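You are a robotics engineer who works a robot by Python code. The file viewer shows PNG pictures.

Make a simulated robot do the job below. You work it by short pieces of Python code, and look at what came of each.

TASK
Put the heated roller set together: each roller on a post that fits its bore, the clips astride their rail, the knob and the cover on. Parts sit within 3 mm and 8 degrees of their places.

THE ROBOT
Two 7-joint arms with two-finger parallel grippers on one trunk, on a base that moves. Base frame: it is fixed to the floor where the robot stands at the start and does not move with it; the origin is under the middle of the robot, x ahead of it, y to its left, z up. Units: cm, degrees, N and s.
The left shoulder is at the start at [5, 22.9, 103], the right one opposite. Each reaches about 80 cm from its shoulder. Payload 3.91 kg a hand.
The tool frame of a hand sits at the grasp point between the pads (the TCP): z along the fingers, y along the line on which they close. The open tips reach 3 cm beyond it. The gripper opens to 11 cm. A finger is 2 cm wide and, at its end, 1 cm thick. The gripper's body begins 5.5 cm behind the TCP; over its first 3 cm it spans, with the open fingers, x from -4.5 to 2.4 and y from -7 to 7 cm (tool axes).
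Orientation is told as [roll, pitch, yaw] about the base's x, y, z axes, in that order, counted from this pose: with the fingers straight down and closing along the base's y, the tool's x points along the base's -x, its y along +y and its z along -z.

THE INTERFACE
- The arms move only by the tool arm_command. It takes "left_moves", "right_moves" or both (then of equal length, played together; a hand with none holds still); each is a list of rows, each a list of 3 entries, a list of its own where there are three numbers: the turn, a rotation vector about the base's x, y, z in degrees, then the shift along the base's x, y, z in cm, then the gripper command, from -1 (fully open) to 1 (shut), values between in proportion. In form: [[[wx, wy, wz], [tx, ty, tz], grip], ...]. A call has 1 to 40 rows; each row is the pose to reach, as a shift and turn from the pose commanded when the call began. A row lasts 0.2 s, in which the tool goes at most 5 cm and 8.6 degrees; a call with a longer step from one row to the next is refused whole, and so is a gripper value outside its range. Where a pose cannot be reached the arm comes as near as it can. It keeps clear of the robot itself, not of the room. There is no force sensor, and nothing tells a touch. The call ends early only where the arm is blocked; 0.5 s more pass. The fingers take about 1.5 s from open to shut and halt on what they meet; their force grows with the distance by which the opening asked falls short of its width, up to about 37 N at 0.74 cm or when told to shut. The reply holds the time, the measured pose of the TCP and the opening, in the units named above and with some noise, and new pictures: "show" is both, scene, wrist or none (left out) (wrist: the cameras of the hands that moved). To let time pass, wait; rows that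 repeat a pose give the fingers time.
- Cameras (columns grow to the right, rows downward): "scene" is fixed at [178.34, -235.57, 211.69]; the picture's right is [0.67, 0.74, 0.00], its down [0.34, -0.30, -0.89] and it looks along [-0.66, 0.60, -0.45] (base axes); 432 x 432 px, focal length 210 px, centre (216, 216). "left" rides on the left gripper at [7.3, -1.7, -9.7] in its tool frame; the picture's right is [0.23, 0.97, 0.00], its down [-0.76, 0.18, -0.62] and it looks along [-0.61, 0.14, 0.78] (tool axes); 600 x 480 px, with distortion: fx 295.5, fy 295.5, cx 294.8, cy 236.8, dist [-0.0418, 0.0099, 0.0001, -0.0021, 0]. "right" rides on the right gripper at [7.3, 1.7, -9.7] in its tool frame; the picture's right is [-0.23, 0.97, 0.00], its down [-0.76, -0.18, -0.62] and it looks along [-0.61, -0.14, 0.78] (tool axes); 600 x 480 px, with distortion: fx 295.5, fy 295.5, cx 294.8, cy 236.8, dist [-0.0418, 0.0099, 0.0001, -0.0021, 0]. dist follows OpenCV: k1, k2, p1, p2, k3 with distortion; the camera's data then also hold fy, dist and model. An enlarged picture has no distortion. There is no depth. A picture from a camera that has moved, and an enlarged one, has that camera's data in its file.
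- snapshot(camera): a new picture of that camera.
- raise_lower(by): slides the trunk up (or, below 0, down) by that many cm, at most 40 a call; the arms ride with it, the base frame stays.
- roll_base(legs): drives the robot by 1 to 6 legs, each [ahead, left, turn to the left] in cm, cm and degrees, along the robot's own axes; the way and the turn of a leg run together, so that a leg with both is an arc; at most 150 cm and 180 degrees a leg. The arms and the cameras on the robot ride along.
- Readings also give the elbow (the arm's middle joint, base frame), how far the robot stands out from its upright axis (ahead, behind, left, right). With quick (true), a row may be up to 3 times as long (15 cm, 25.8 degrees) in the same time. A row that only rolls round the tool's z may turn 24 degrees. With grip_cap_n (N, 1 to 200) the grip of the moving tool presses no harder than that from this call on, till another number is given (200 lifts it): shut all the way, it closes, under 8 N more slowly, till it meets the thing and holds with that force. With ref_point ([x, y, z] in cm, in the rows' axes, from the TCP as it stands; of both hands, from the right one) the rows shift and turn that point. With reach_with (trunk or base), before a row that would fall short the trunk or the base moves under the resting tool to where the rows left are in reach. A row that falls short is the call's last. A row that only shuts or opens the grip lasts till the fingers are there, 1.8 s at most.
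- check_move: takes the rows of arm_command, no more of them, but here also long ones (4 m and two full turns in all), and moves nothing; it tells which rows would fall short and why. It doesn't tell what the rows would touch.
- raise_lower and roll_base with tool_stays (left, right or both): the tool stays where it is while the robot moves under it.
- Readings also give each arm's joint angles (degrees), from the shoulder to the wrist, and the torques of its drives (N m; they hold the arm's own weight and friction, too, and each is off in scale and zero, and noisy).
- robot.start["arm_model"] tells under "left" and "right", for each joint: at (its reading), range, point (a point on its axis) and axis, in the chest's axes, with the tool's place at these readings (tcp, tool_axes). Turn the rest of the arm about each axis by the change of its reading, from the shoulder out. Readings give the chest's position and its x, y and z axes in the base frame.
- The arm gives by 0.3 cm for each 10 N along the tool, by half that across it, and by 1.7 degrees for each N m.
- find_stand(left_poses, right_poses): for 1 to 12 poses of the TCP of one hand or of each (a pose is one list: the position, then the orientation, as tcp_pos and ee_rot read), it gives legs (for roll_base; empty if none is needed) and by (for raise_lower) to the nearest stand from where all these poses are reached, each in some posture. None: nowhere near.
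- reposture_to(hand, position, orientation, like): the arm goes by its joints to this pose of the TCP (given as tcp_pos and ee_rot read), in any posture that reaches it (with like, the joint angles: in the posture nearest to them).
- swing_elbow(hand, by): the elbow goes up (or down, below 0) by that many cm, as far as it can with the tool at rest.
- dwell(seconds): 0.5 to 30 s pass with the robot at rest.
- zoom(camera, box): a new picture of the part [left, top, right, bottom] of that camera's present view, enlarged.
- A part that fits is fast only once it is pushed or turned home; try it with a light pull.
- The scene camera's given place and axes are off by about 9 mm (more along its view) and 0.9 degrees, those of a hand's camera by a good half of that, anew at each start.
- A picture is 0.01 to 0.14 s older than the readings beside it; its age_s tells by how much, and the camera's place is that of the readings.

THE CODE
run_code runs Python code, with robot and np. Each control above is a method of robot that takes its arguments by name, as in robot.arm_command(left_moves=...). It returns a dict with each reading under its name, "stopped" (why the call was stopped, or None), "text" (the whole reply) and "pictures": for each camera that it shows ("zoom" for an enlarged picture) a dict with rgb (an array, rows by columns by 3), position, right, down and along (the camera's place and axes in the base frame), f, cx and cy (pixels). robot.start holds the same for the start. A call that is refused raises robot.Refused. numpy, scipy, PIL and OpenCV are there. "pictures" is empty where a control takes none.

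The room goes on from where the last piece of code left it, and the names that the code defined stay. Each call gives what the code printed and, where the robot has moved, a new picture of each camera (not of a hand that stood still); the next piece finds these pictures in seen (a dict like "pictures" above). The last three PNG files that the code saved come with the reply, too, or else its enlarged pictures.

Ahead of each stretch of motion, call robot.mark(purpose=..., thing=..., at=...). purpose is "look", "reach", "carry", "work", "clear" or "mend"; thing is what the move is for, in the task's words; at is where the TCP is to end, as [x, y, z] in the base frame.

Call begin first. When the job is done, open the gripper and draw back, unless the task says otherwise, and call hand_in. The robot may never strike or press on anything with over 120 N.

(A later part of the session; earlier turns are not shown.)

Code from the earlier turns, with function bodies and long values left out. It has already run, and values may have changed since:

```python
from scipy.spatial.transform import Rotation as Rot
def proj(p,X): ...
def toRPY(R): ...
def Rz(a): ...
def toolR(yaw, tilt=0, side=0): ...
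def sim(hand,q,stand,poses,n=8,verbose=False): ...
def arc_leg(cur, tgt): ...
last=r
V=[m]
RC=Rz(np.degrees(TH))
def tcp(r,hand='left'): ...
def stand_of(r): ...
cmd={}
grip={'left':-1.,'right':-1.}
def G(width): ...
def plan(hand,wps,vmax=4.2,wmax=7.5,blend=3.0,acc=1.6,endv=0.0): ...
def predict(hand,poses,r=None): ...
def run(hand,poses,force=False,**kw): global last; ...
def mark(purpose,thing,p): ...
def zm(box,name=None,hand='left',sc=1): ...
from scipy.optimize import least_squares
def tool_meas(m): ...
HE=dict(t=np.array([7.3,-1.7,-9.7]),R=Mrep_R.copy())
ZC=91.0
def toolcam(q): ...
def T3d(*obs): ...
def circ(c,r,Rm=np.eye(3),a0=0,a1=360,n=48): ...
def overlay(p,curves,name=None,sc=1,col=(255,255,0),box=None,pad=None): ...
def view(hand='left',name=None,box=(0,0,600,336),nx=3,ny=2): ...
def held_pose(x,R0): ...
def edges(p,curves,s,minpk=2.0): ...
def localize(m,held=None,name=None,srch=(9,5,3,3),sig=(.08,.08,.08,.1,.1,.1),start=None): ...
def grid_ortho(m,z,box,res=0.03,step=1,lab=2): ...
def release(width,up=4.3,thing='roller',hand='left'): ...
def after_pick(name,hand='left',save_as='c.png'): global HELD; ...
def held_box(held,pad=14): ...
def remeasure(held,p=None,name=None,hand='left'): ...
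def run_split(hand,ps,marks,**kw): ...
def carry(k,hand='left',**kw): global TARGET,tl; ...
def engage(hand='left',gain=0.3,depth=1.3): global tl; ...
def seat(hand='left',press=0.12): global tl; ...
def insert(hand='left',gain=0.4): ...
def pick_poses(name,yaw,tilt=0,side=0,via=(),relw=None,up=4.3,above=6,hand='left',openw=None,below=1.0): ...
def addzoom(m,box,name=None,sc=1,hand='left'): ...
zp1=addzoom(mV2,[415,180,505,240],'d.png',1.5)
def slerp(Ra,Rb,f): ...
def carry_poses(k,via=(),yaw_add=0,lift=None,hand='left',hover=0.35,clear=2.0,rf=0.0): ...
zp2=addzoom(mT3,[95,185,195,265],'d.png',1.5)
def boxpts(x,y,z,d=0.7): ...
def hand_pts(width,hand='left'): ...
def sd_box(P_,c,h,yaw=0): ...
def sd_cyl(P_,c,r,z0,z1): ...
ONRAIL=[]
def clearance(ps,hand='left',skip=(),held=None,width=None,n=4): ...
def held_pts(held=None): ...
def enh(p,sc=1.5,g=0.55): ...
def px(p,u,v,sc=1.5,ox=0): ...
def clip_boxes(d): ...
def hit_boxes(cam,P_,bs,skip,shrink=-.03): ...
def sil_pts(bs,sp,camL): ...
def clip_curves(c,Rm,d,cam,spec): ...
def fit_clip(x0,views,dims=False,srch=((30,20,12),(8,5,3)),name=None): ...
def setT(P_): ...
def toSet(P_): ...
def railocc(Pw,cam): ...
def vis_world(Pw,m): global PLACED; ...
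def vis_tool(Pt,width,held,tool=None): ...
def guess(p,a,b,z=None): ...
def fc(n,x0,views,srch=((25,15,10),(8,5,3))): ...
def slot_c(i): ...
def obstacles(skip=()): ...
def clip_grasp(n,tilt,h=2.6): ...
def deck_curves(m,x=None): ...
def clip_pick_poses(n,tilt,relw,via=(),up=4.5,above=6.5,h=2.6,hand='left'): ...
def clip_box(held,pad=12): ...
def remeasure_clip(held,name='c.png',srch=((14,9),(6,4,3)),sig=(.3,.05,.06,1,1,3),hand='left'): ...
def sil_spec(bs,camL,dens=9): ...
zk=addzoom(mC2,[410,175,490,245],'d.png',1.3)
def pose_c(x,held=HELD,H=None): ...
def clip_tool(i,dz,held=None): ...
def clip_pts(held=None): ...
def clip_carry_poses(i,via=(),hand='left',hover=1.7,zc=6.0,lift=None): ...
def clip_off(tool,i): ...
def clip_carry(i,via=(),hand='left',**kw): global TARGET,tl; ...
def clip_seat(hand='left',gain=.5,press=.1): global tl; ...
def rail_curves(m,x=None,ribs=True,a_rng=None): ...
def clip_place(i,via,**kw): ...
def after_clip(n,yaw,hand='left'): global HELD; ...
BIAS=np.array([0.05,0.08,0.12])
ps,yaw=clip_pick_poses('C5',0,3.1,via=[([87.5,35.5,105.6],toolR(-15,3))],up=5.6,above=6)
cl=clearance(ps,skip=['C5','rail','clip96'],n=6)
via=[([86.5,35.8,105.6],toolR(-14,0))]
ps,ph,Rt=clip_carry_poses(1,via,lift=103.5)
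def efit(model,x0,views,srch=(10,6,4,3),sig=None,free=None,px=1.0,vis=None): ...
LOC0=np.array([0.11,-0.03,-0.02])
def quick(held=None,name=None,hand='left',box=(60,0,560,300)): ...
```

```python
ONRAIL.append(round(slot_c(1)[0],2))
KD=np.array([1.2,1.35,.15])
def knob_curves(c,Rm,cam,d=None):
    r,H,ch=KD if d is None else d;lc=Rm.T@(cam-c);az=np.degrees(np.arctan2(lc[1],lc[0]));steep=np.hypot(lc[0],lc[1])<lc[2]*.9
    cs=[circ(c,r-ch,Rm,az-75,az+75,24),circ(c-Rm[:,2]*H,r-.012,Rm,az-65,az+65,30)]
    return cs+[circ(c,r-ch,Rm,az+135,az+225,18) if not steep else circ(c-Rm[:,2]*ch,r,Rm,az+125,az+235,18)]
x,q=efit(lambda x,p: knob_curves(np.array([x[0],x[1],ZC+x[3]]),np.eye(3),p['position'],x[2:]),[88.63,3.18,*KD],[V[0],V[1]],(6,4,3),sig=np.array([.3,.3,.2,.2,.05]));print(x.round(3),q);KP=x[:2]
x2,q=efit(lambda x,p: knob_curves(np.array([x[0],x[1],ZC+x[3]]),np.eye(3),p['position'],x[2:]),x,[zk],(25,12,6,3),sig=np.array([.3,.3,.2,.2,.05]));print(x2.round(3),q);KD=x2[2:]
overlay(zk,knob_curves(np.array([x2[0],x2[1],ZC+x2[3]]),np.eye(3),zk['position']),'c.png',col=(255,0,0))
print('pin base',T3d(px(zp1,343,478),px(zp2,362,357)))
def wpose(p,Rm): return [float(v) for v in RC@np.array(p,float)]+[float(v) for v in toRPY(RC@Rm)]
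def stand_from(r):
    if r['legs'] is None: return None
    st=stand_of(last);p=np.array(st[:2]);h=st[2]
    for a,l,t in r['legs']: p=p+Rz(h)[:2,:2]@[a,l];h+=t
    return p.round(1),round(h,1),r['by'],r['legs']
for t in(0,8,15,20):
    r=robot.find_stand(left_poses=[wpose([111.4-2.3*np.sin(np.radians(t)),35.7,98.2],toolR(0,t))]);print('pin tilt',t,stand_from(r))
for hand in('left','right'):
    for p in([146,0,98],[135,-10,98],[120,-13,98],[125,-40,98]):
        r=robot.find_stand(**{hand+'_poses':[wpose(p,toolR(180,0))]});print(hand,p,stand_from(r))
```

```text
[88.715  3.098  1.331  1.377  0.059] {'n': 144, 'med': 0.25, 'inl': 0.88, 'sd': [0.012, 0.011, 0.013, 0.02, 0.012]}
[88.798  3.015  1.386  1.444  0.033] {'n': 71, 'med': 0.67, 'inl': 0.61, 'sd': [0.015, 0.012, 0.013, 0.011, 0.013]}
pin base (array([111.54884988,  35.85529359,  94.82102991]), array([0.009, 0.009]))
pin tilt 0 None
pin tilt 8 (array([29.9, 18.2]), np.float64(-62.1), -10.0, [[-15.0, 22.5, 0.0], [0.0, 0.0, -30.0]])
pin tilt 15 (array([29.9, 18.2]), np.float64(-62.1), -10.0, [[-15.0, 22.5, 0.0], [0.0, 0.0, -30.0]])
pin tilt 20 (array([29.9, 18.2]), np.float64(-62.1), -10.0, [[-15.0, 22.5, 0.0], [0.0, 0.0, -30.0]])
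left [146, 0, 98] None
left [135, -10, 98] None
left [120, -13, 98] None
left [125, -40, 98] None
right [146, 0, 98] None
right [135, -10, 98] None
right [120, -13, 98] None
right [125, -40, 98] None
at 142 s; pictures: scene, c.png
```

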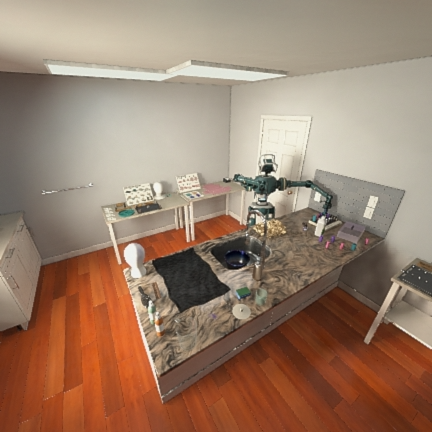

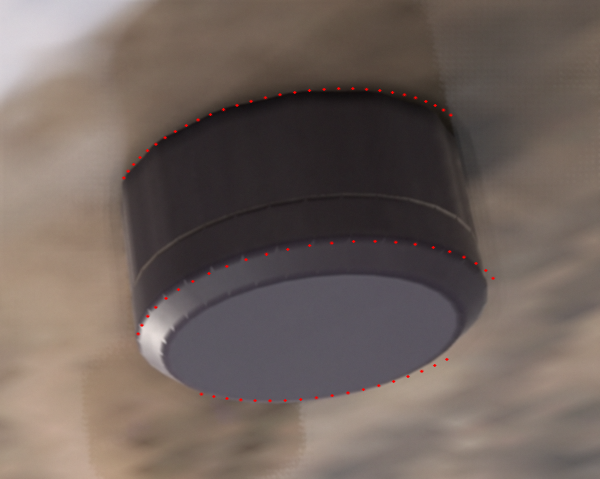

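```python
KD=np.array([1.3,1.5,.2])
def knob_curves(c,Rm,cam,d=None):
    r,H,ch=KD if d is None else d;lc=Rm.T@(cam-c);az=np.degrees(np.arctan2(lc[1],lc[0]));steep=np.hypot(lc[0],lc[1])<lc[2]*.9;z=Rm[:,2]
    cs=[circ(c,r-ch,Rm,az-75,az+75,24),circ(c-z*ch,r,Rm,az-60,az+60,16),circ(c-z*H,r-.012,Rm,az-65,az+65,30)]
    cs.append(circ(c,r-ch,Rm,az+140,az+220,14))
    if steep: cs.append(circ(c-z*ch,r,Rm,az+125,az+235,18))
    return cs
x2,q=efit(lambda x,p: knob_curves(np.array([x[0],x[1],ZC+x[3]]),np.eye(3),p['position'],x[2:]),[88.72,3.1,*KD],[zk],(14,8,5,3),sig=np.array([.3,.3,.1,.1,.05]));print(x2.round(3),q)
overlay(zk,knob_curves(np.array([x2[0],x2[1],ZC+x2[3]]),np.eye(3),zk['position'],x2[2:]),'c.png',1.3,col=(255,0,0))
x,q=efit(lambda x,p: knob_curves(np.array([x[0],x[1],ZC+x[3]]),np.eye(3),p['position'],x[2:]),[88.7,3.1,*x2[2:]],[V[0],V[1]],(4,3),sig=np.array([.3,.3,.03,.03,.02]));print(x.round(3),q);KP=x[:2];KD=x2[2:]
PIN=np.array([111.39,35.72,94.93])
st0=stand_of(last);st1=(32.2,2.5,-51,127.2);print(np.round(st0,1))
def ride(p,Rm,a,b):
    dR=Rz(b[2]-a[2]);return dR@(np.array(p,float)-[a[0],a[1],0])+[b[0],b[1],0],dR@Rm
Rk=toolR(-8,12);pk=np.array([KP[0],KP[1],ZC+.85])-2.65*Rk[:,2]
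pa,Ra=ride(pk+[0,0,7],Rk,st1,st0);print(pk,pa,toRPY(Ra))
p0,R0=cmd['left'];grip['left']=G(3.1)
ps=[(p0.copy(),R0,G(3.1))]+plan('left',[(p0+[0,0,5.6],R0,G(3.1),3),([86,30,106],toolR(4,5),G(4)),(pa,Ra,G(4))],blend=2.5);grip['left']=1.
pr=predict('left',ps);print(pr);print(clearance(ps,skip=['rail','clip93']))
Rp=toolR(8,12);pp_=PIN+[0,0,.85]-2.65*Rp[:,2]
q,o=sim('left',pr['q'],st1,[(pk,Rk),(pk+[0,0,11],Rk),([104,22,106],Rp),(pp_+[0,0,7],Rp),(pp_,Rp)],verbose=True)
keep=cmd['left'];cmd['left']=(pp_,Rp);print(clearance([(pp_,Rp,0)],width=3.3,n=6));cmd['left']=keep
```

```text
[88.679  3.066  1.275  1.654  0.19 ] {'n': 83, 'med': 0.46, 'inl': 0.69, 'sd': [0.007, 0.007, 0.004, 0.004, 0.004]}
[88.688  3.047  1.282  1.633  0.175] {'n': 183, 'med': 0.42, 'inl': 0.84, 'sd': [0.009, 0.01, 0.007, 0.014, 0.009]}
[ 30.6  -8.8 -32.1 127.8]
[88.14223883  3.12323283 94.88721355] [ 83.35899177   9.90439076 101.88721355] [  0.         -12.          10.91950922]
{'err': np.float64(0.0), 'elbow_v': np.float64(35.2), 'elbow_z': np.float64(128.6), 'margin': array([89., 33., 86., 22., 55., 40., 95.]), 'q': array([ 23.2,  94.1, -40.4, 121.6,  71.9, -70.4,  77.1]), 'n': 12}
[((0.8, 1), ('fingers', (1, 4))), ((1.02, 1), ('fingers', 'clip96')), ((1.64, 0), ('fingers', 'deck')), ((2.39, 0), ('fingers', 'base'))]
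[88.  3. 95.] [ 19.  88. -45. 117.  63. -65.  79.] err 0.0 elbow [ 79.  31. 125.] mg 24
[ 88.   3. 106.] [ 27.  97. -36. 123.  79. -75.  75.] err 0.0 elbow [ 77.  32. 130.] mg 21
[104  22 106] [ 29. 108. -53.  85. 100. -60.  42.] err 0.0 elbow [ 75.  34. 135.] mg 24
[111.  36. 105.] [ 32.  95. -54.  43. 108. -67.   7.] err 0.0 elbow [ 77.  32. 129.] mg 40
[111.  36.  98.] [ 30.  89. -60.  38. 113. -59.   4.] err 0.0 elbow [ 78.  31. 126.] mg 36
[((0.28, 0), ('fingers', 'base')), ((1.24, 0), ('fingers', 'deck')), ((1.44, 0), ('fingers', 'rail')), ((1.85, 0), ('fingers', 'clip107')), ((2.62, 0), ('camera', (2, 4))), ((3.31, 0), ('body', (3, 4)))]
at 142 s; pictures: c.png
```

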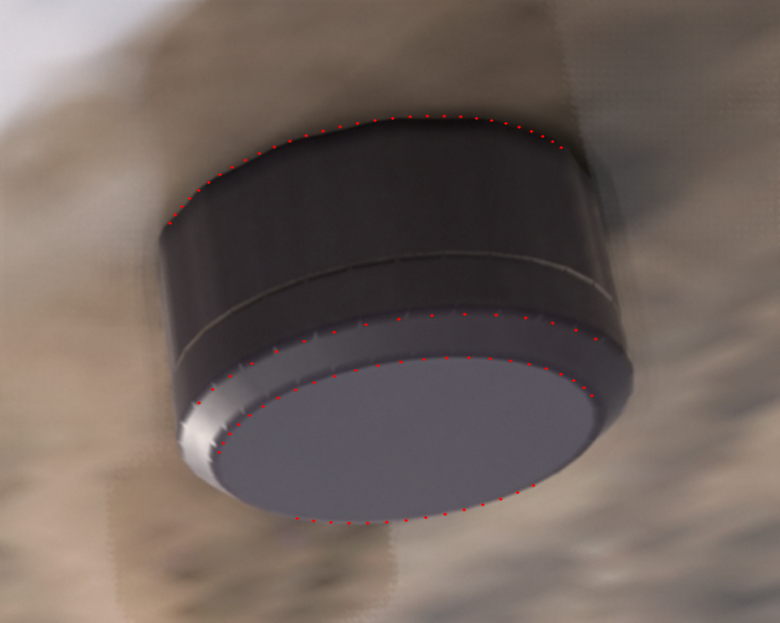

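```python
st1=(32.0,1.8,-50.5,127.2);KD=np.array([1.29,1.63,.19])
pk=np.array([KP[0],KP[1],ZC+.95])-2.65*Rk[:,2];pa,Ra=ride(pk+[0,0,7],Rk,st1,st0)
p0,R0=cmd['left'];grip['left']=G(3.1)
ps=[(p0.copy(),R0,G(3.1))]+plan('left',[(p0+[0,0,5.6],R0,G(3.1),3),([86,30,106],toolR(4,5),G(4)),(pa,Ra,G(4))],blend=2.5);grip['left']=1.
run_split('left',ps,[(0,'clear','clip'),(1,'reach','knob')])
def roll(legs,**kw):
    """drives, and carries the commanded poses of the hands along"""
    global last
    a=stand_of(last);r=robot.roll_base(legs=legs,**kw);t0=last['t'];last=r;b=stand_of(r)
    for h in('left','right'): cmd[h]=ride(*cmd[h],a,b)
    print('stand',np.round(b,2),'dt',round(r['t']-t0,1),'stopped',r['stopped'],'out',r['stands out'],[(h,(tcp(r,h)[0]-cmd[h][0]).round(2)) for h in cmd]);return r
mark('reach','knob',pk)
r=roll([arc_leg(stand_of(last)[:3],st1[:3])])
m=view(name='m.png',box=(0,0,600,300),nx=2,ny=1);zk2=addzoom(m,[240,40,350,130])
x,q=efit(lambda x,p: knob_curves(np.array([x[0],x[1],ZC+x[3]]),np.eye(3),p['position'],x[2:]),[*KP,*KD],[zk2],(20,10,5,3),free=[0,1]);print(x.round(3),q)
overlay(zk2,knob_curves(np.array([x[0],x[1],ZC+x[3]]),np.eye(3),zk2['position'],x[2:]),'c.png',1,col=(255,0,0));
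```

```text
t 142.8 rows 1 tcp [ 92.98  36.86 100.33] dp [ 0.01  0.17 -0.03] dw [-0.   0.3 -0.1] grip 3.15 q [30.1, 93.3, -53.5, 60.2, 104.7, -70.9, -2.3] elbow [ 64.  34. 128.] stopped None
t 145.4 rows 11 tcp [ 83.37  10.23 102.4 ] dp [-0.12  0.06  0.41] dw [-0.3 -0.1  0.1] grip 3.99 q [26.7, 95.5, -43.7, 121.8, 73.1, -69.5, 75.8] elbow [ 64.  33. 130.] stopped None
stand [ 32.38   1.95 -51.08 127.9 ] dt 1.8 stopped None out [46.4, 29.5, 60.2, 44.9] [('left', array([-0.06,  0.14,  0.42])), ('right', array([-0.04, -0.04, -0.01]))]
[88.696  3.01   1.29   1.63   0.19 ] {'n': 75, 'med': 0.99, 'inl': 0.51, 'sd': [0.005, 0.006]}
at 147 s; pictures: scene, right, left, m.png, c.png
```

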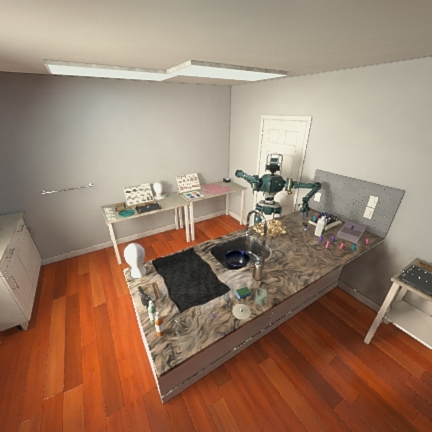

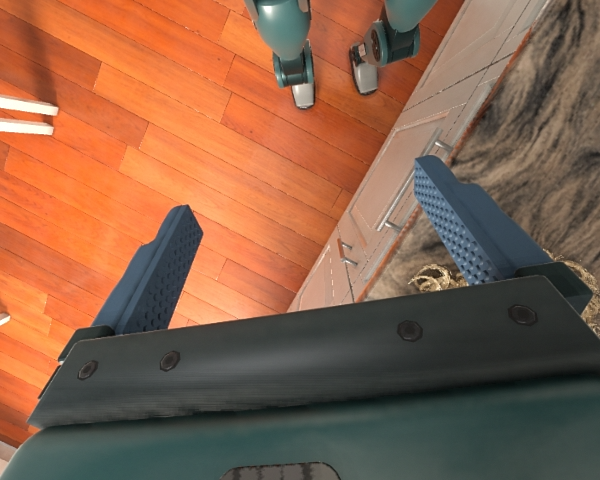

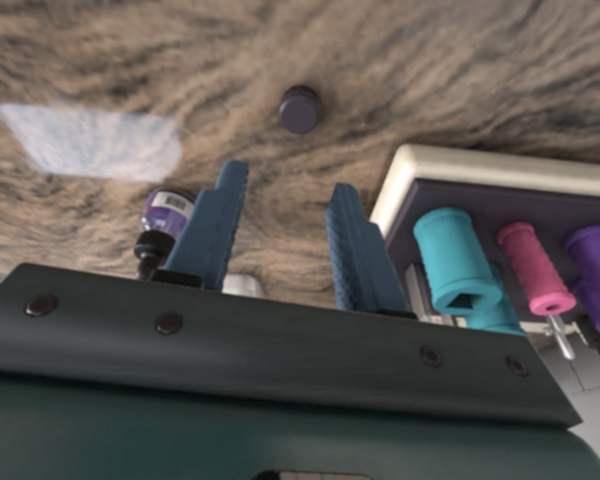

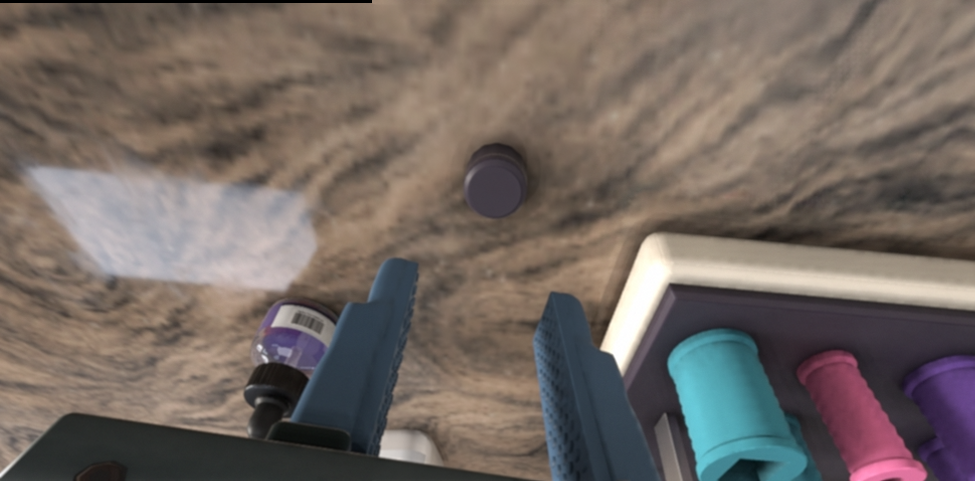

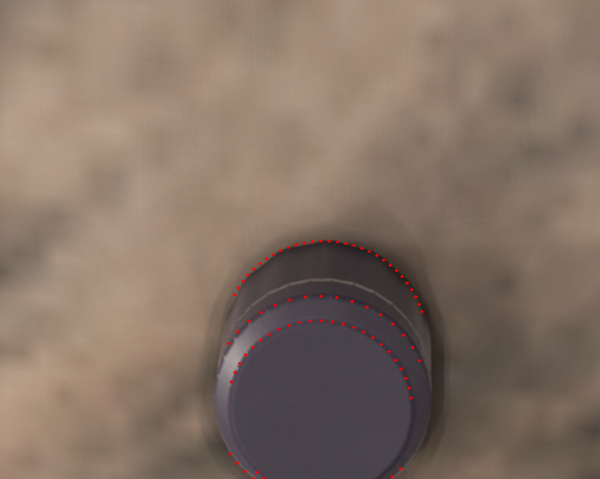

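```python
pk=np.array([88.69,3.03,ZC+.95])-2.65*Rk[:,2]-[0,0,.08]
ps=plan('left',[(pk+[0,0,1.2],Rk,G(4),2.5),(pk,Rk,G(4),.5)]);print(predict('left',ps),clearance(ps,n=3))
run('left',ps+[(pk,Rk,1.)],grip_cap_n=20)
m=view(box=(0,0,600,300),nx=2,ny=1);p,Rm=m['tool'];mK=m
c=Rm.T@(np.array([88.69,3.03,ZC+KD[1]+.06])-p);print('expected',c.round(3));c[1]=-.012
HELD=dict(kind='K',x=np.r_[c,0,0,0],R0=Rm.T.copy(),name='knob',H=KD[1])
def knob_box(pad=14):
    t=toolcam(dict(f=295.5,cx=294.8,cy=236.8));c,Rr=held_pose(HELD['x'],HELD['R0'])
    q=proj(t,np.vstack([circ(c,KD[0],Rr),circ(c-Rr[:,2]*KD[1],KD[0],Rr)]));return [*(q.min(0)-pad),*(q.max(0)+pad)]
def remeasure_knob(sig=(.2,.03,.02,1,.5,1.5),name='c.png',dims=False):
    z=zm(knob_box());t=toolcam(z);mod=lambda x,p: knob_curves(*held_pose(x,HELD['R0']),HE['t'],x[6:])
    x,q=efit(mod,np.r_[HELD['x'],KD],[t],(16,9,5,3),free=[0,1,2,4,5]+([6,7,8] if dims else []),sig=np.r_[sig,.03,.05,.03]);print('held',x.round(3),q);HELD['x']=x[:6]
    t['rgb']=enh(z,1);overlay(t,mod(x,t),name,1.3,col=(255,0,0));return x
x=remeasure_knob(sig=(.2,.03,.02,1,.2,.2),dims=True)
```

```text
{'err': np.float64(0.01), 'elbow_v': np.float64(31.2), 'elbow_z': np.float64(126.3), 'margin': array([87., 53., 98., 23., 94., 47., 92.]), 'q': array([ 21.3,  88.6, -49.5, 117.2,  62. , -63.1,  80. ]), 'n': 6} [((0.32, 5), ('fingers', 'counter')), ((2.51, 5), ('fingers', 'base')), ((2.9, 4), ('body', (1, 1)))]
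t 149.8 rows 7 tcp [88.06  3.09 95.41] dp [-0.08 -0.02  0.5 ] dw [-0.3  0.2 -0.1] grip 2.49 q [21.3, 89.3, -48.9, 117.5, 63.0, -63.1, 79.5] elbow [ 79.  31. 127.] stopped None
expected [-0.115 -0.05   2.375]
Traceback (most recent call last):
  File "code84", line 14, in <module>
    x=remeasure_knob(sig=(.2,.03,.02,1,.2,.2),dims=True)
  File "code84", line 12, in remeasure_knob
    x,q=efit(mod,np.r_[HELD['x'],KD],[t],(16,9,5,3),free=[0,1,2,4,5]+([6,7,8] if dims else []),sig=np.r_[sig,.03,.05,.03]);print('held',x.round(3),q);HELD['x']=x[:6]
        ~~~~^^^^^^^^^^^^^^^^^^^^^^^^^^^^^^^^^^^^^^^^^^^^^^^^^^^^^^^^^^^^^^^^^^^^^^^^^^^^^^^^^^^^^^^^^^^^^^^^^^^^^^^^^^^^^^
  File "code80", line 14, in efit
    o=least_squares(res,x[free],loss='cauchy',f_scale=max(.7,s/4));x[free]=o.x
  File "code80", line 11, in res
    r=[((proj(p,np.vstack(model(z,p)))-e[0])*e[1]).sum(1)*e[2]/px for p,e in zip(views,E)]
         ~~~~~~~~~~~~~~~~~~~~~~~~~~~~~^~~~~
ValueError: operands could not be broadcast together with shapes (102,2) (84,2)
at 150 s; pictures: scene, left, 501_zoom.png, 502_zoom.png, 503_zoom.png
```

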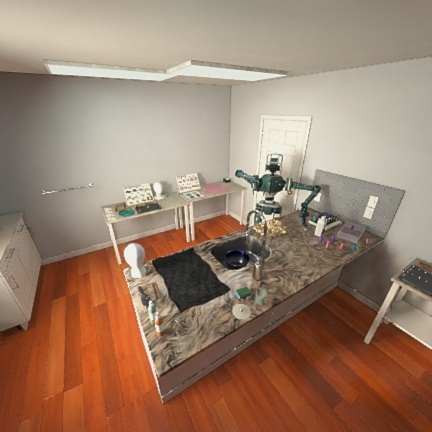

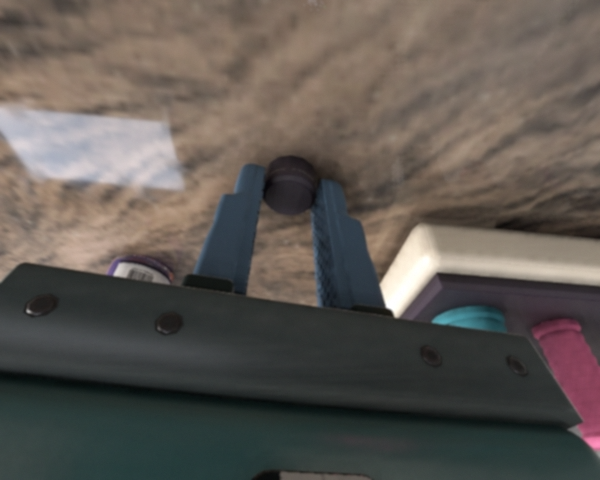

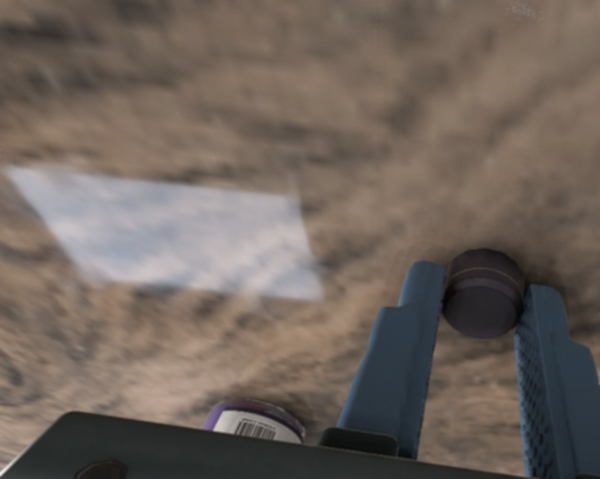

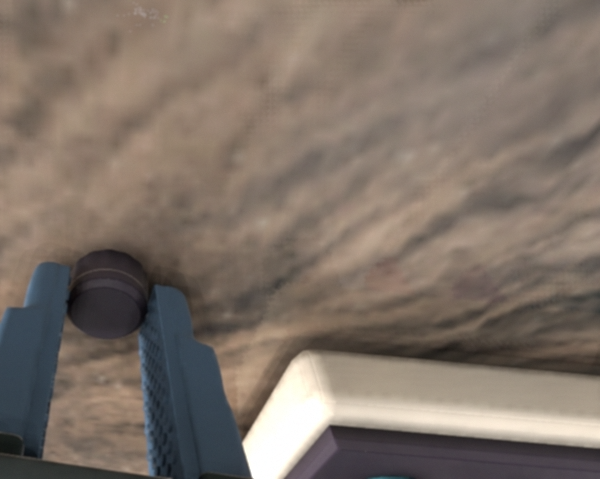

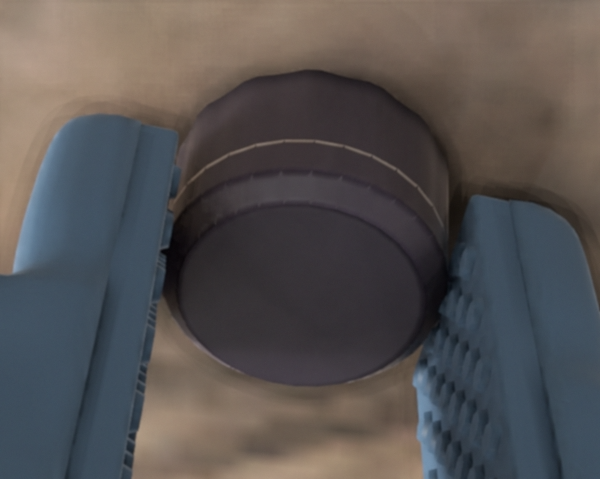

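```python
print(last['left_joint torques'],last['chest position'],last['trunk travel left (down, up)'])
p0,R0=cmd['left'];p1=p0-[0,0,.5]
mark('mend','knob',p1)
run('left',[(p0,R0,G(3.1)),(p0-[0,0,.3],R0,G(3.1)),(p1,R0,G(3.1)),(p1,R0,1.)])
print(last['left_joint torques'],last['chest position'])
def knob_curves(c,Rm,cam,d=None):
    r,H,ch=KD if d is None else d;lc=Rm.T@(cam-c);az=np.degrees(np.arctan2(lc[1],lc[0]));z=Rm[:,2]
    return [circ(c,r-ch,Rm,az-75,az+75,24),circ(c-z*ch,r,Rm,az-55,az+55,16),circ(c-z*H,r-.012,Rm,az-60,az+60,30),circ(c,r-ch,Rm,az+140,az+220,14)]
m=view(box=(0,0,600,300),nx=2,ny=1);p,Rm=m['tool'];mK=m
c=Rm.T@(np.array([88.69,3.03,ZC+KD[1]+.06])-p);print('expected',c.round(3));c[1]=-.012
HELD=dict(kind='K',x=np.r_[c,0,0,0],R0=Rm.T.copy(),name='knob',H=KD[1])
x=remeasure_knob(sig=(.2,.03,.02,1,.2,.2),dims=True)
```

```text
[7.91, 6.91, 4.58, 1.07, -0.08, 0.1, -0.04] [32.18, -3.96, 127.9] [-49.8, 0.5]
t 151.6 rows 4 tcp [88.07  3.33 94.84] dp [-0.08  0.23  0.43] dw [-0.3  0.2 -0.1] grip 2.53 q [20.9, 88.9, -49.3, 117.2, 62.3, -62.5, 79.9] elbow [ 78.  30. 126.] stopped None
[8.15, 7.21, 4.67, 1.48, 0.0, 0.02, -0.07] [32.18, -3.96, 127.9]
expected [-0.295 -0.121  1.798]
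held [-0.257 -0.02   1.8    0.    -0.005 -0.014  1.268  1.637  0.168] {'n': 83, 'med': 0.72, 'inl': 0.55, 'sd': [0.013, 0.006, 0.02, 0.177, 0.189, 0.005, 0.012, 0.005]}
at 152 s; pictures: scene, left, c.png
```

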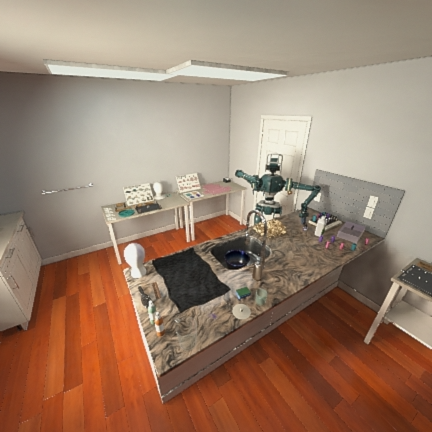

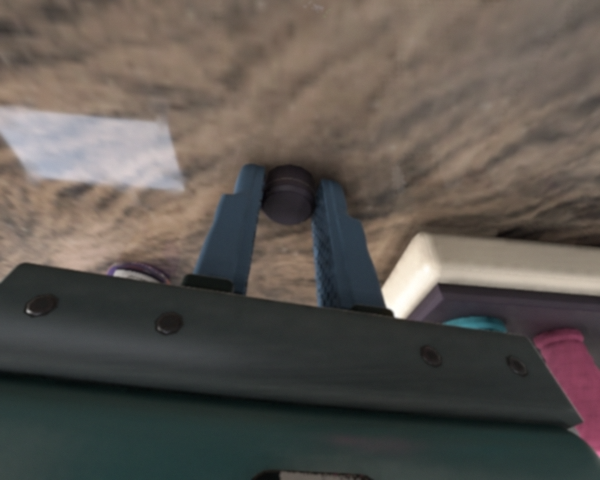

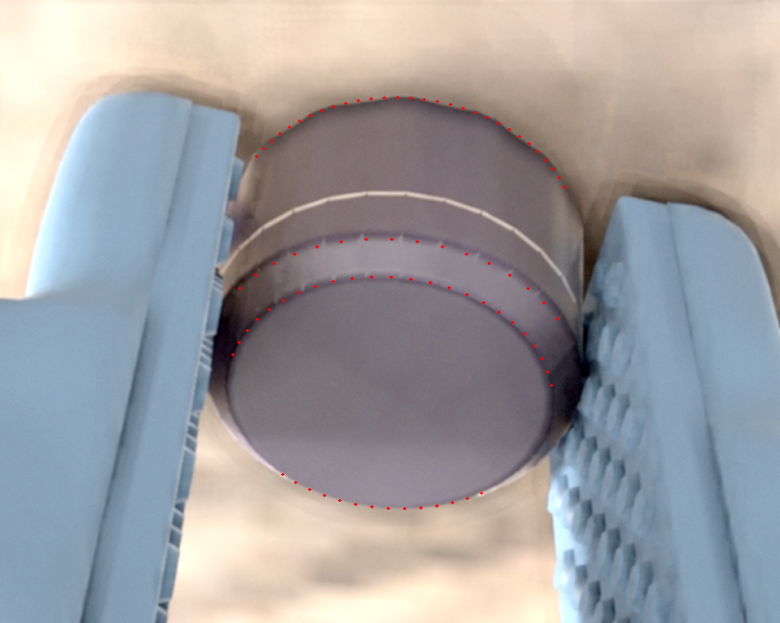

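```python
KD=x[6:].copy();cmd['left']=(cmd['left'][0]+[0,0,.3],cmd['left'][1])
def knob_tool(dz,yaw):
    c,Rr=held_pose(HELD['x'],HELD['R0']);Rt=Rz(yaw)@Rr.T
    return PIN+[0,0,dz]-Rt@(c-Rr[:,2]*KD[1])-BIAS,Rt
def knob_pts():
    c,Rr=held_pose(HELD['x'],HELD['R0']);return np.vstack([circ(c-Rr[:,2]*h,KD[0],Rr,n=20) for h in(0,KD[1])])
ph,Rt=knob_tool(3.6,14);p0,R0=cmd['left'];print(ph,toRPY(Rt))
ps=plan('left',[([p0[0],p0[1],106.5],R0),([104,26,106.8],slerp(R0,Rt,.8)),([ph[0],ph[1],106],Rt),(ph,Rt,None,1.2)]);print(predict('left',ps));print(np.round([p[0] for p in ps],1))
cl=clearance(ps,held=knob_pts(),width=2.6,skip=['counter'],n=5);print(cl);assert cl[0][0][0]>1
mark('carry','knob',ph-[0,0,3.6]);run('left',ps)
tl=quick(HELD,'m.png');mKh=V[-1]
def knob_off(tool):
    c,Rr=held_pose(HELD['x'],HELD['R0']);Rw=tool[1]@Rr;bot=tool[0]+tool[1]@c-Rw[:,2]*KD[1];print('knob foot-pin',(bot-PIN).round(3),'lean',np.degrees(Rw[:2,2]).round(2));return bot
knob_off(tl)
t=dict(mKh);t.update(f=295.5,cx=294.8,cy=236.8);q=proj(t,PIN+[0,0,.5])[0];zpin=addzoom(mKh,[q[0]-45,q[1]-36,q[0]+45,q[1]+36])
overlay(zpin,[circ(PIN+[0,0,.87],.2,n=20),circ(PIN,.3,n=24)],'c.png',1.5,col=(255,0,0));
```

```text
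[110.7191078   35.60241872 101.75520661] [ -0.26426096 -11.86457505   6.05733906]
{'err': np.float64(0.01), 'elbow_v': np.float64(34.6), 'elbow_z': np.float64(126.9), 'margin': array([88., 33., 83., 21., 50., 44., 92.]), 'q': array([ 34.8,  92.7, -64.1,  40.3, 114.4, -61.5,   1.7]), 'n': 18}
[[ 88.1   3.1  96. ]
 [ 88.1   3.1  98.7]
 [ 88.1   3.1 102.7]
 [ 88.7   3.9 105.9]
 [ 90.7   6.8 106.5]
 [ 93.   10.1 106.6]
 [ 95.3  13.5 106.6]
 [ 97.7  16.9 106.7]
 [100.   20.3 106.7]
 [102.4  23.6 106.8]
 [104.7  27.  106.7]
 [107.   30.3 106.4]
 [109.2  33.4 106.2]
 [110.4  35.1 105.7]
 [110.6  35.5 105. ]
 [110.7  35.6 103.9]
 [110.7  35.6 102.7]
 [110.7  35.6 101.8]]
[((1.59, 6), ('held', (1, 1))), ((1.66, 7), ('held', (2, 2))), ((1.78, 5), ('fingers', (1, 1))), ((1.88, 8), ('fingers', (2, 2))), ((2.01, 17), ('held', 'rail'))]
t 155.6 rows 18 tcp [110.75  35.92 101.82] dp [0.03 0.32 0.06] dw [-0.2  0.  -0. ] grip 2.53 q [35.7, 92.8, -64.8, 40.0, 114.7, -61.7, 1.2] elbow [ 78.  31. 128.] stopped None
loc [-0.062  0.051 -0.123  0.022  0.04  -0.032] {'n': 50, 'med': 0.31, 'inl': 0.74, 'sd': [0.012, 0.011, 0.017, 0.066, 0.061, 0.071]}
tool-cmd [-0.007  0.242 -0.013] [-0.15  0.05 -0.07]
knob foot-pin [-0.06   0.152  3.467] lean [0.05 0.15]
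at 156 s; pictures: scene, left, m.png, c.png
```

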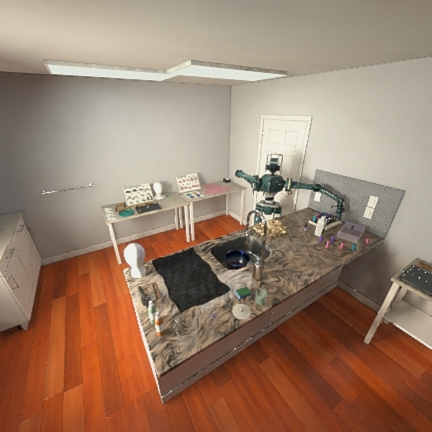

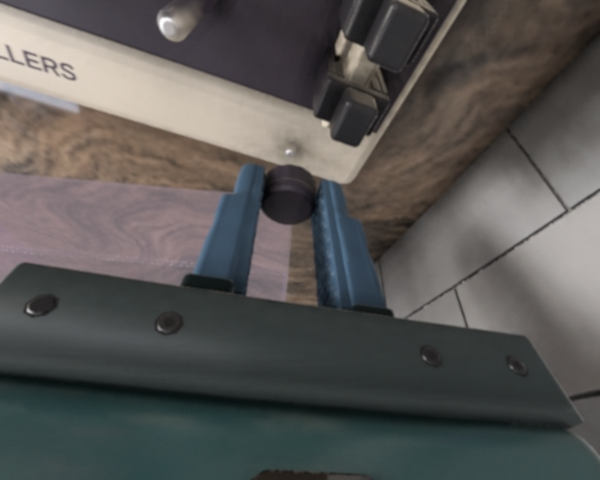

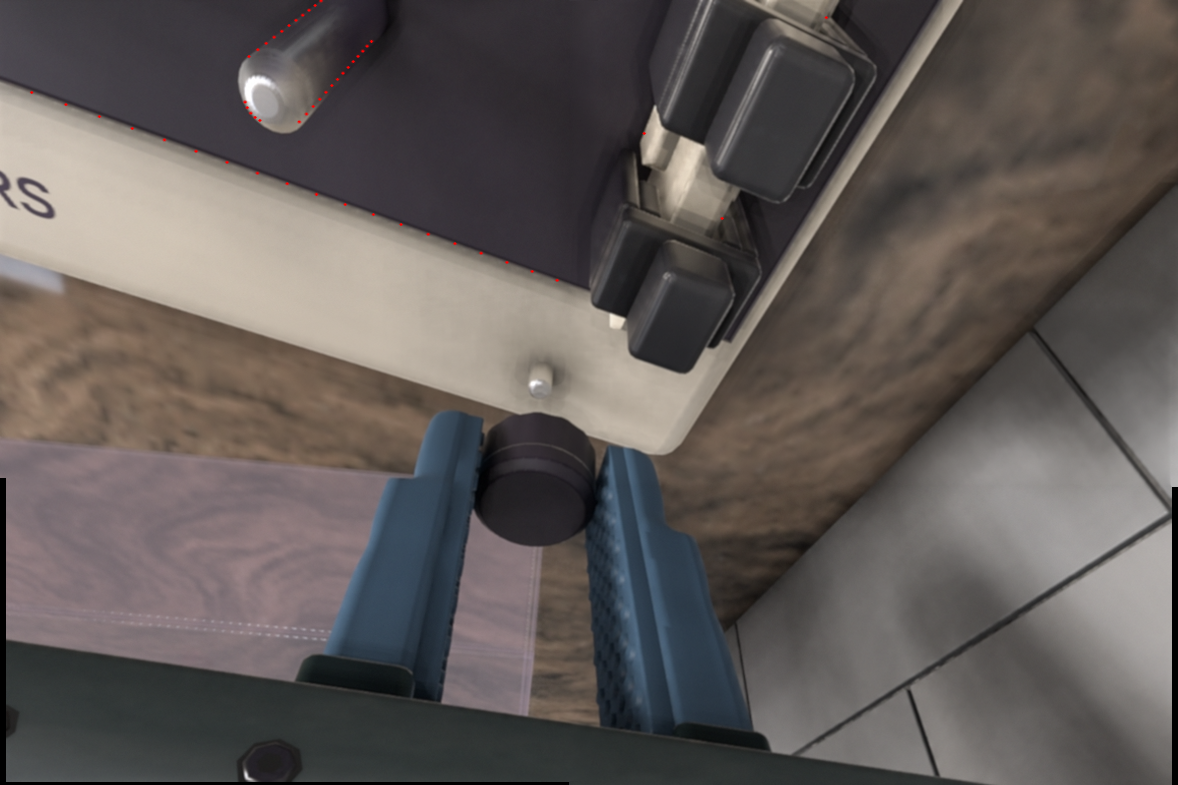

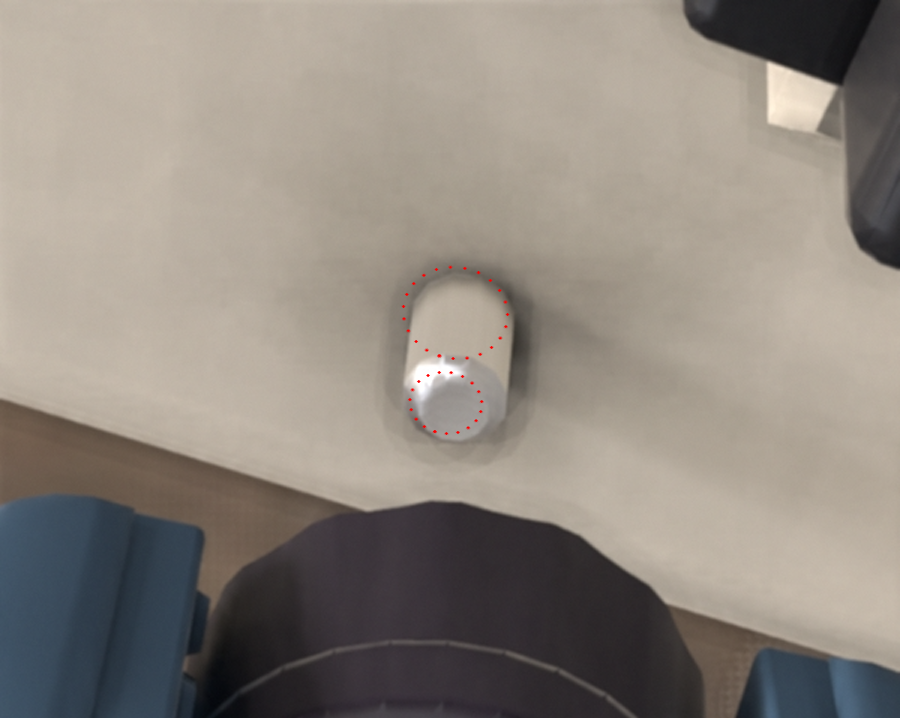

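```python
PIN=PIN+[0.03,0.03,0];BIAS=np.array([0.02,0.16,0.03])
pc,Rt=knob_tool(1.15,14);print(pc-cmd['left'][0]);h=cmd['left'][0][2]-pc[2]
run('left',[(pc+[0,0,h*f],Rt,1.) for f in(.75,.42,.18,.05,0)])
tl=quick(HELD,'m.png');knob_off(tl);
```

```text
[ 0.06 -0.05 -2.36]
t 157.0 rows 5 tcp [110.94  35.65  99.41] dp [0.16 0.1  0.01] dw [-0.2  0.  -0. ] grip 2.53 q [34.5, 89.9, -65.9, 37.2, 116.4, -59.7, -0.2] elbow [ 78.  31. 127.] stopped None
loc [-0.09   0.105 -0.065  0.035  0.047 -0.031] {'n': 49, 'med': 0.24, 'inl': 0.78, 'sd': [0.01, 0.01, 0.013, 0.063, 0.054, 0.073]}
tool-cmd [0.077 0.135 0.042] [-0.14  0.06 -0.13]
knob foot-pin [ 0.054 -0.035  1.161] lean [0.06 0.14]
at 157 s; pictures: scene, left, m.png
```

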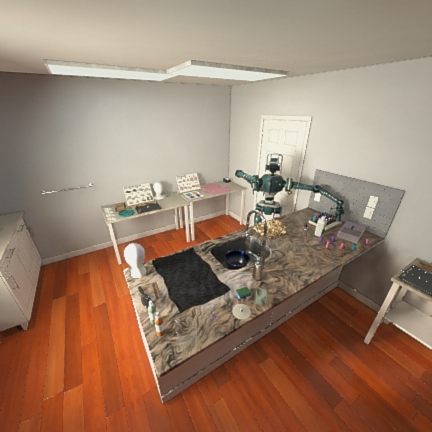

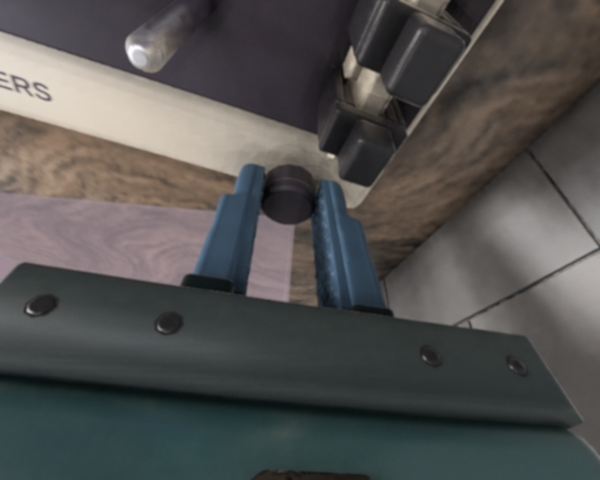

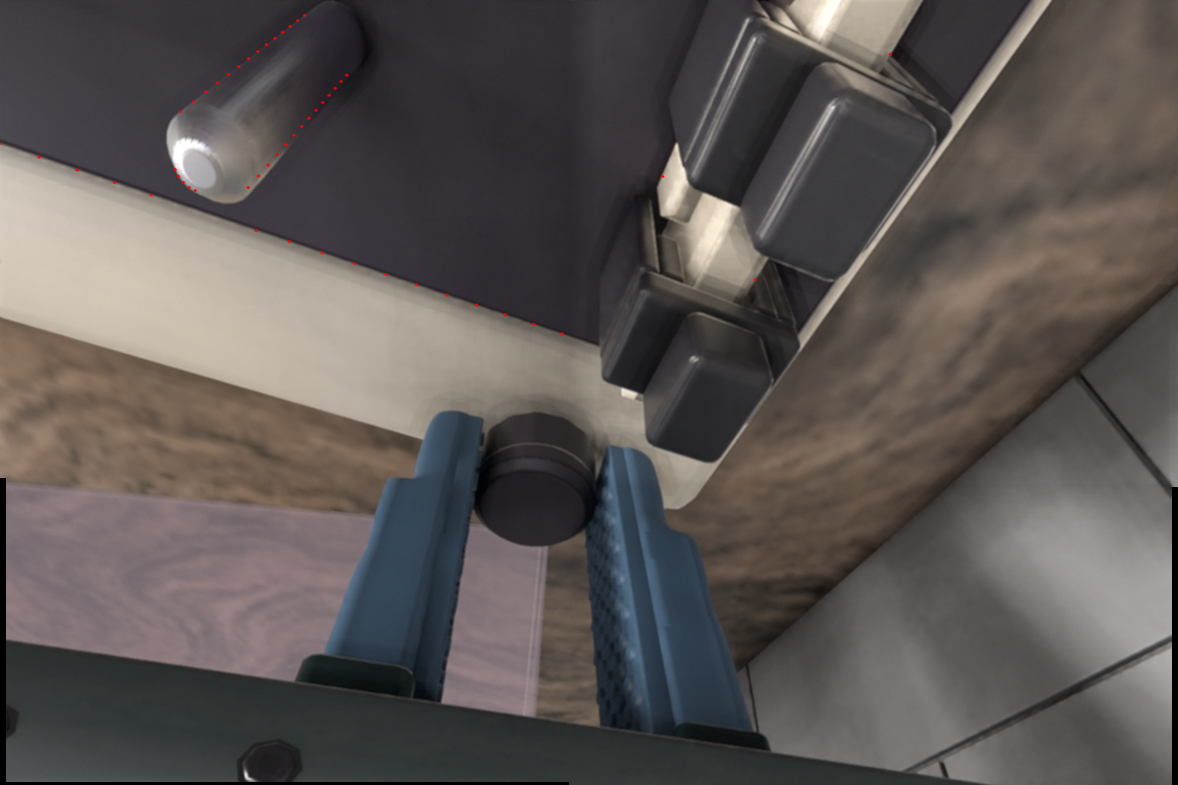

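```python
p0,R0=cmd['left'];p0=p0+[-.02,.01,0]
run('left',[(p0-[0,0,d],R0,1.) for d in(.2,.45,.75,1.05,1.3,1.42)])
tl=quick(HELD,'m.png');x0=HELD['x'].copy();remeasure_knob();knob_off(tl);print(last['left_joint torques'])
```

```text
t 158.4 rows 6 tcp [110.6   35.79  98.2 ] dp [-0.16  0.23  0.22] dw [-0.2 -0.4 -0. ] grip 2.53 q [33.1, 88.8, -66.9, 36.2, 118.5, -57.8, -1.0] elbow [ 79.  30. 127.] stopped None
loc [ 0.019  0.01  -0.036 -0.005  0.079  0.03 ] {'n': 47, 'med': 0.79, 'inl': 0.53, 'sd': [0.013, 0.012, 0.013, 0.066, 0.068, 0.096]}
tool-cmd [0.034 0.173 0.258] [-0.14 -0.25  0.01]
held [-0.248 -0.028  1.795  0.    -0.367 -0.1    1.268  1.637  0.168] {'n': 84, 'med': 0.88, 'inl': 0.55, 'sd': [0.009, 0.006, 0.014, 0.328, 0.228]}
knob foot-pin [ 0.001  0.016 -0.037] lean [-0.29 -0.22]
[4.06, 9.4, 2.13, -2.18, -0.07, -0.89, 0.02]
at 158 s; pictures: scene, left, m.png, c.png
```

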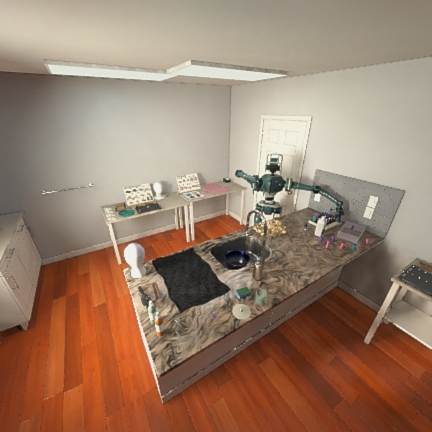

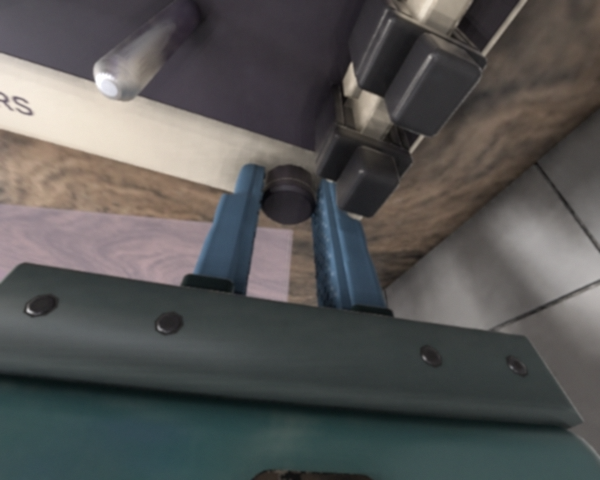

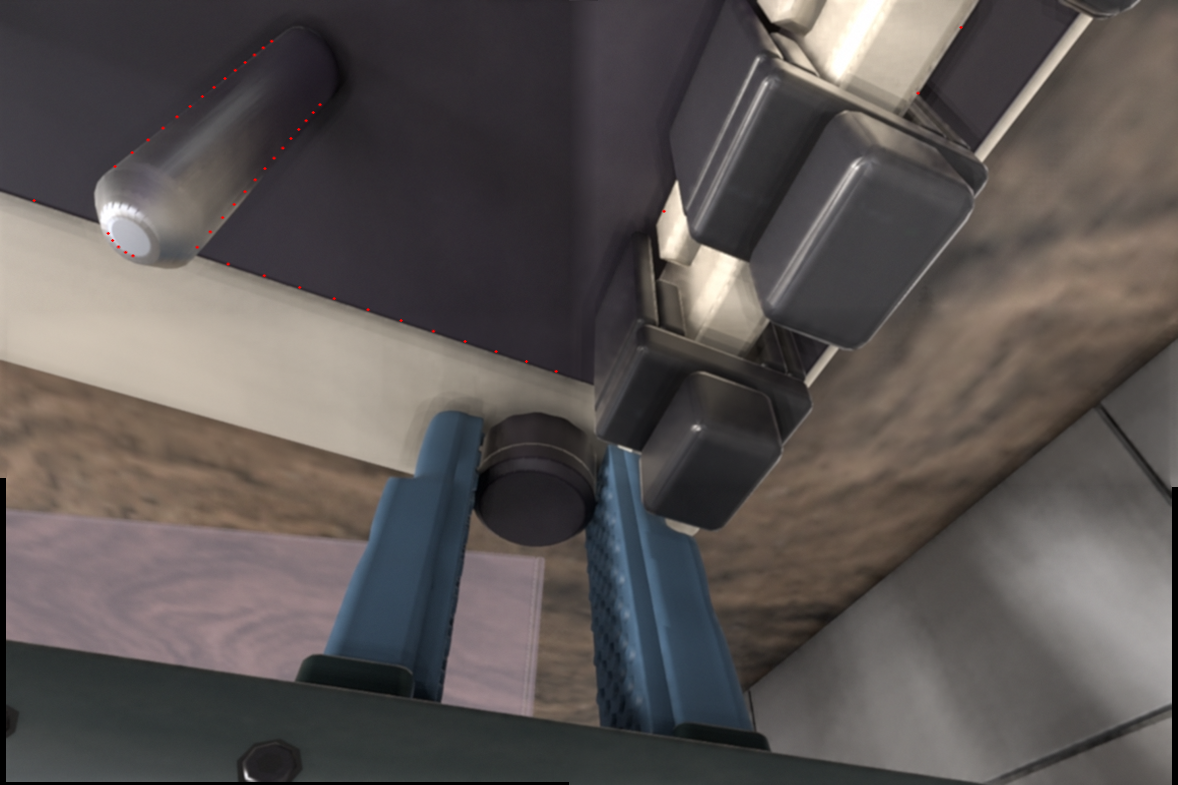

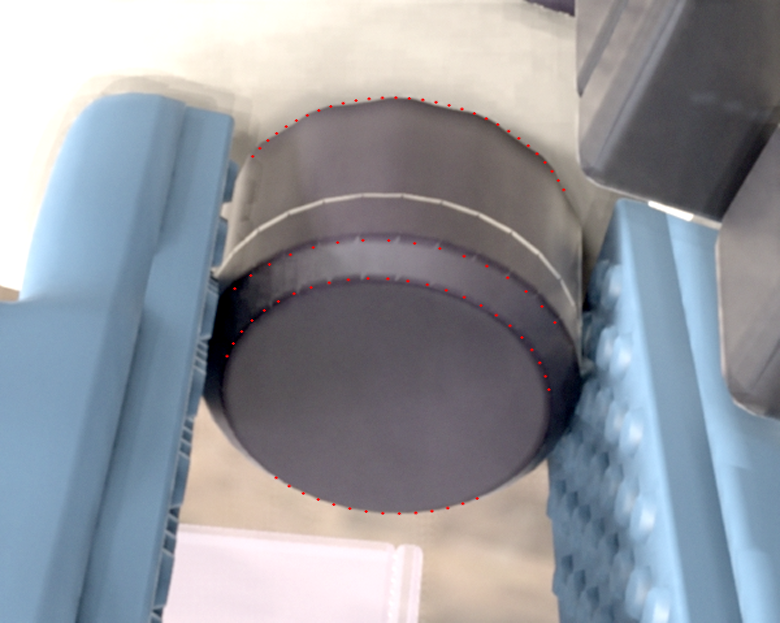

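```python
p0,R0=cmd['left'];grip['left']=G(3.3);pv=np.array([99,19,115.]);Rv=toolR(-4,12)
ps=[(p0.copy(),R0,G(3.3))]+plan('left',[(p0+[0,0,8.5],R0,G(3.3),3),(pv,Rv,G(3.3))],blend=3);grip['left']=1.
print(predict('left',ps),clearance(ps,skip=['base'],n=4))
mark('clear','knob',pv);run('left',ps)
HELD=None
m=view(name='m.png');p,Rm=tool_meas(m);tl=localize(m,None,start=(p+LOC0,Rm),sig=(.06,.06,.06,.07,.07,.1));mChk=m
```

```text
{'err': np.float64(0.0), 'elbow_v': np.float64(35.4), 'elbow_z': np.float64(126.0), 'margin': array([ 99.,  28.,  80.,  34.,  46.,  48., 137.]), 'q': array([ 36. , 119.4, -50.7,  99. , 105. , -66.5,  35.1]), 'n': 11} [((1.16, 0), ('fingers', 'deck')), ((1.34, 0), ('fingers', 'rail')), ((1.75, 0), ('fingers', 'clip107')), ((2.26, 0), ('camera', (2, 4)))]
t 161.3 rows 11 tcp [ 98.97  19.1  115.04] dp [-0.03  0.1   0.04] dw [-0.4  0.2 -0.1] grip 3.34 q [36.7, 119.4, -50.6, 98.6, 105.4, -67.2, 34.6] elbow [ 71.  36. 139.] stopped None
loc [-0.05   0.055 -0.077  0.01   0.038  0.05 ] {'n': 298, 'med': 0.29, 'inl': 0.85, 'sd': [0.016, 0.017, 0.013, 0.045, 0.049, 0.041]}
at 161 s; pictures: scene, left, m.png
```

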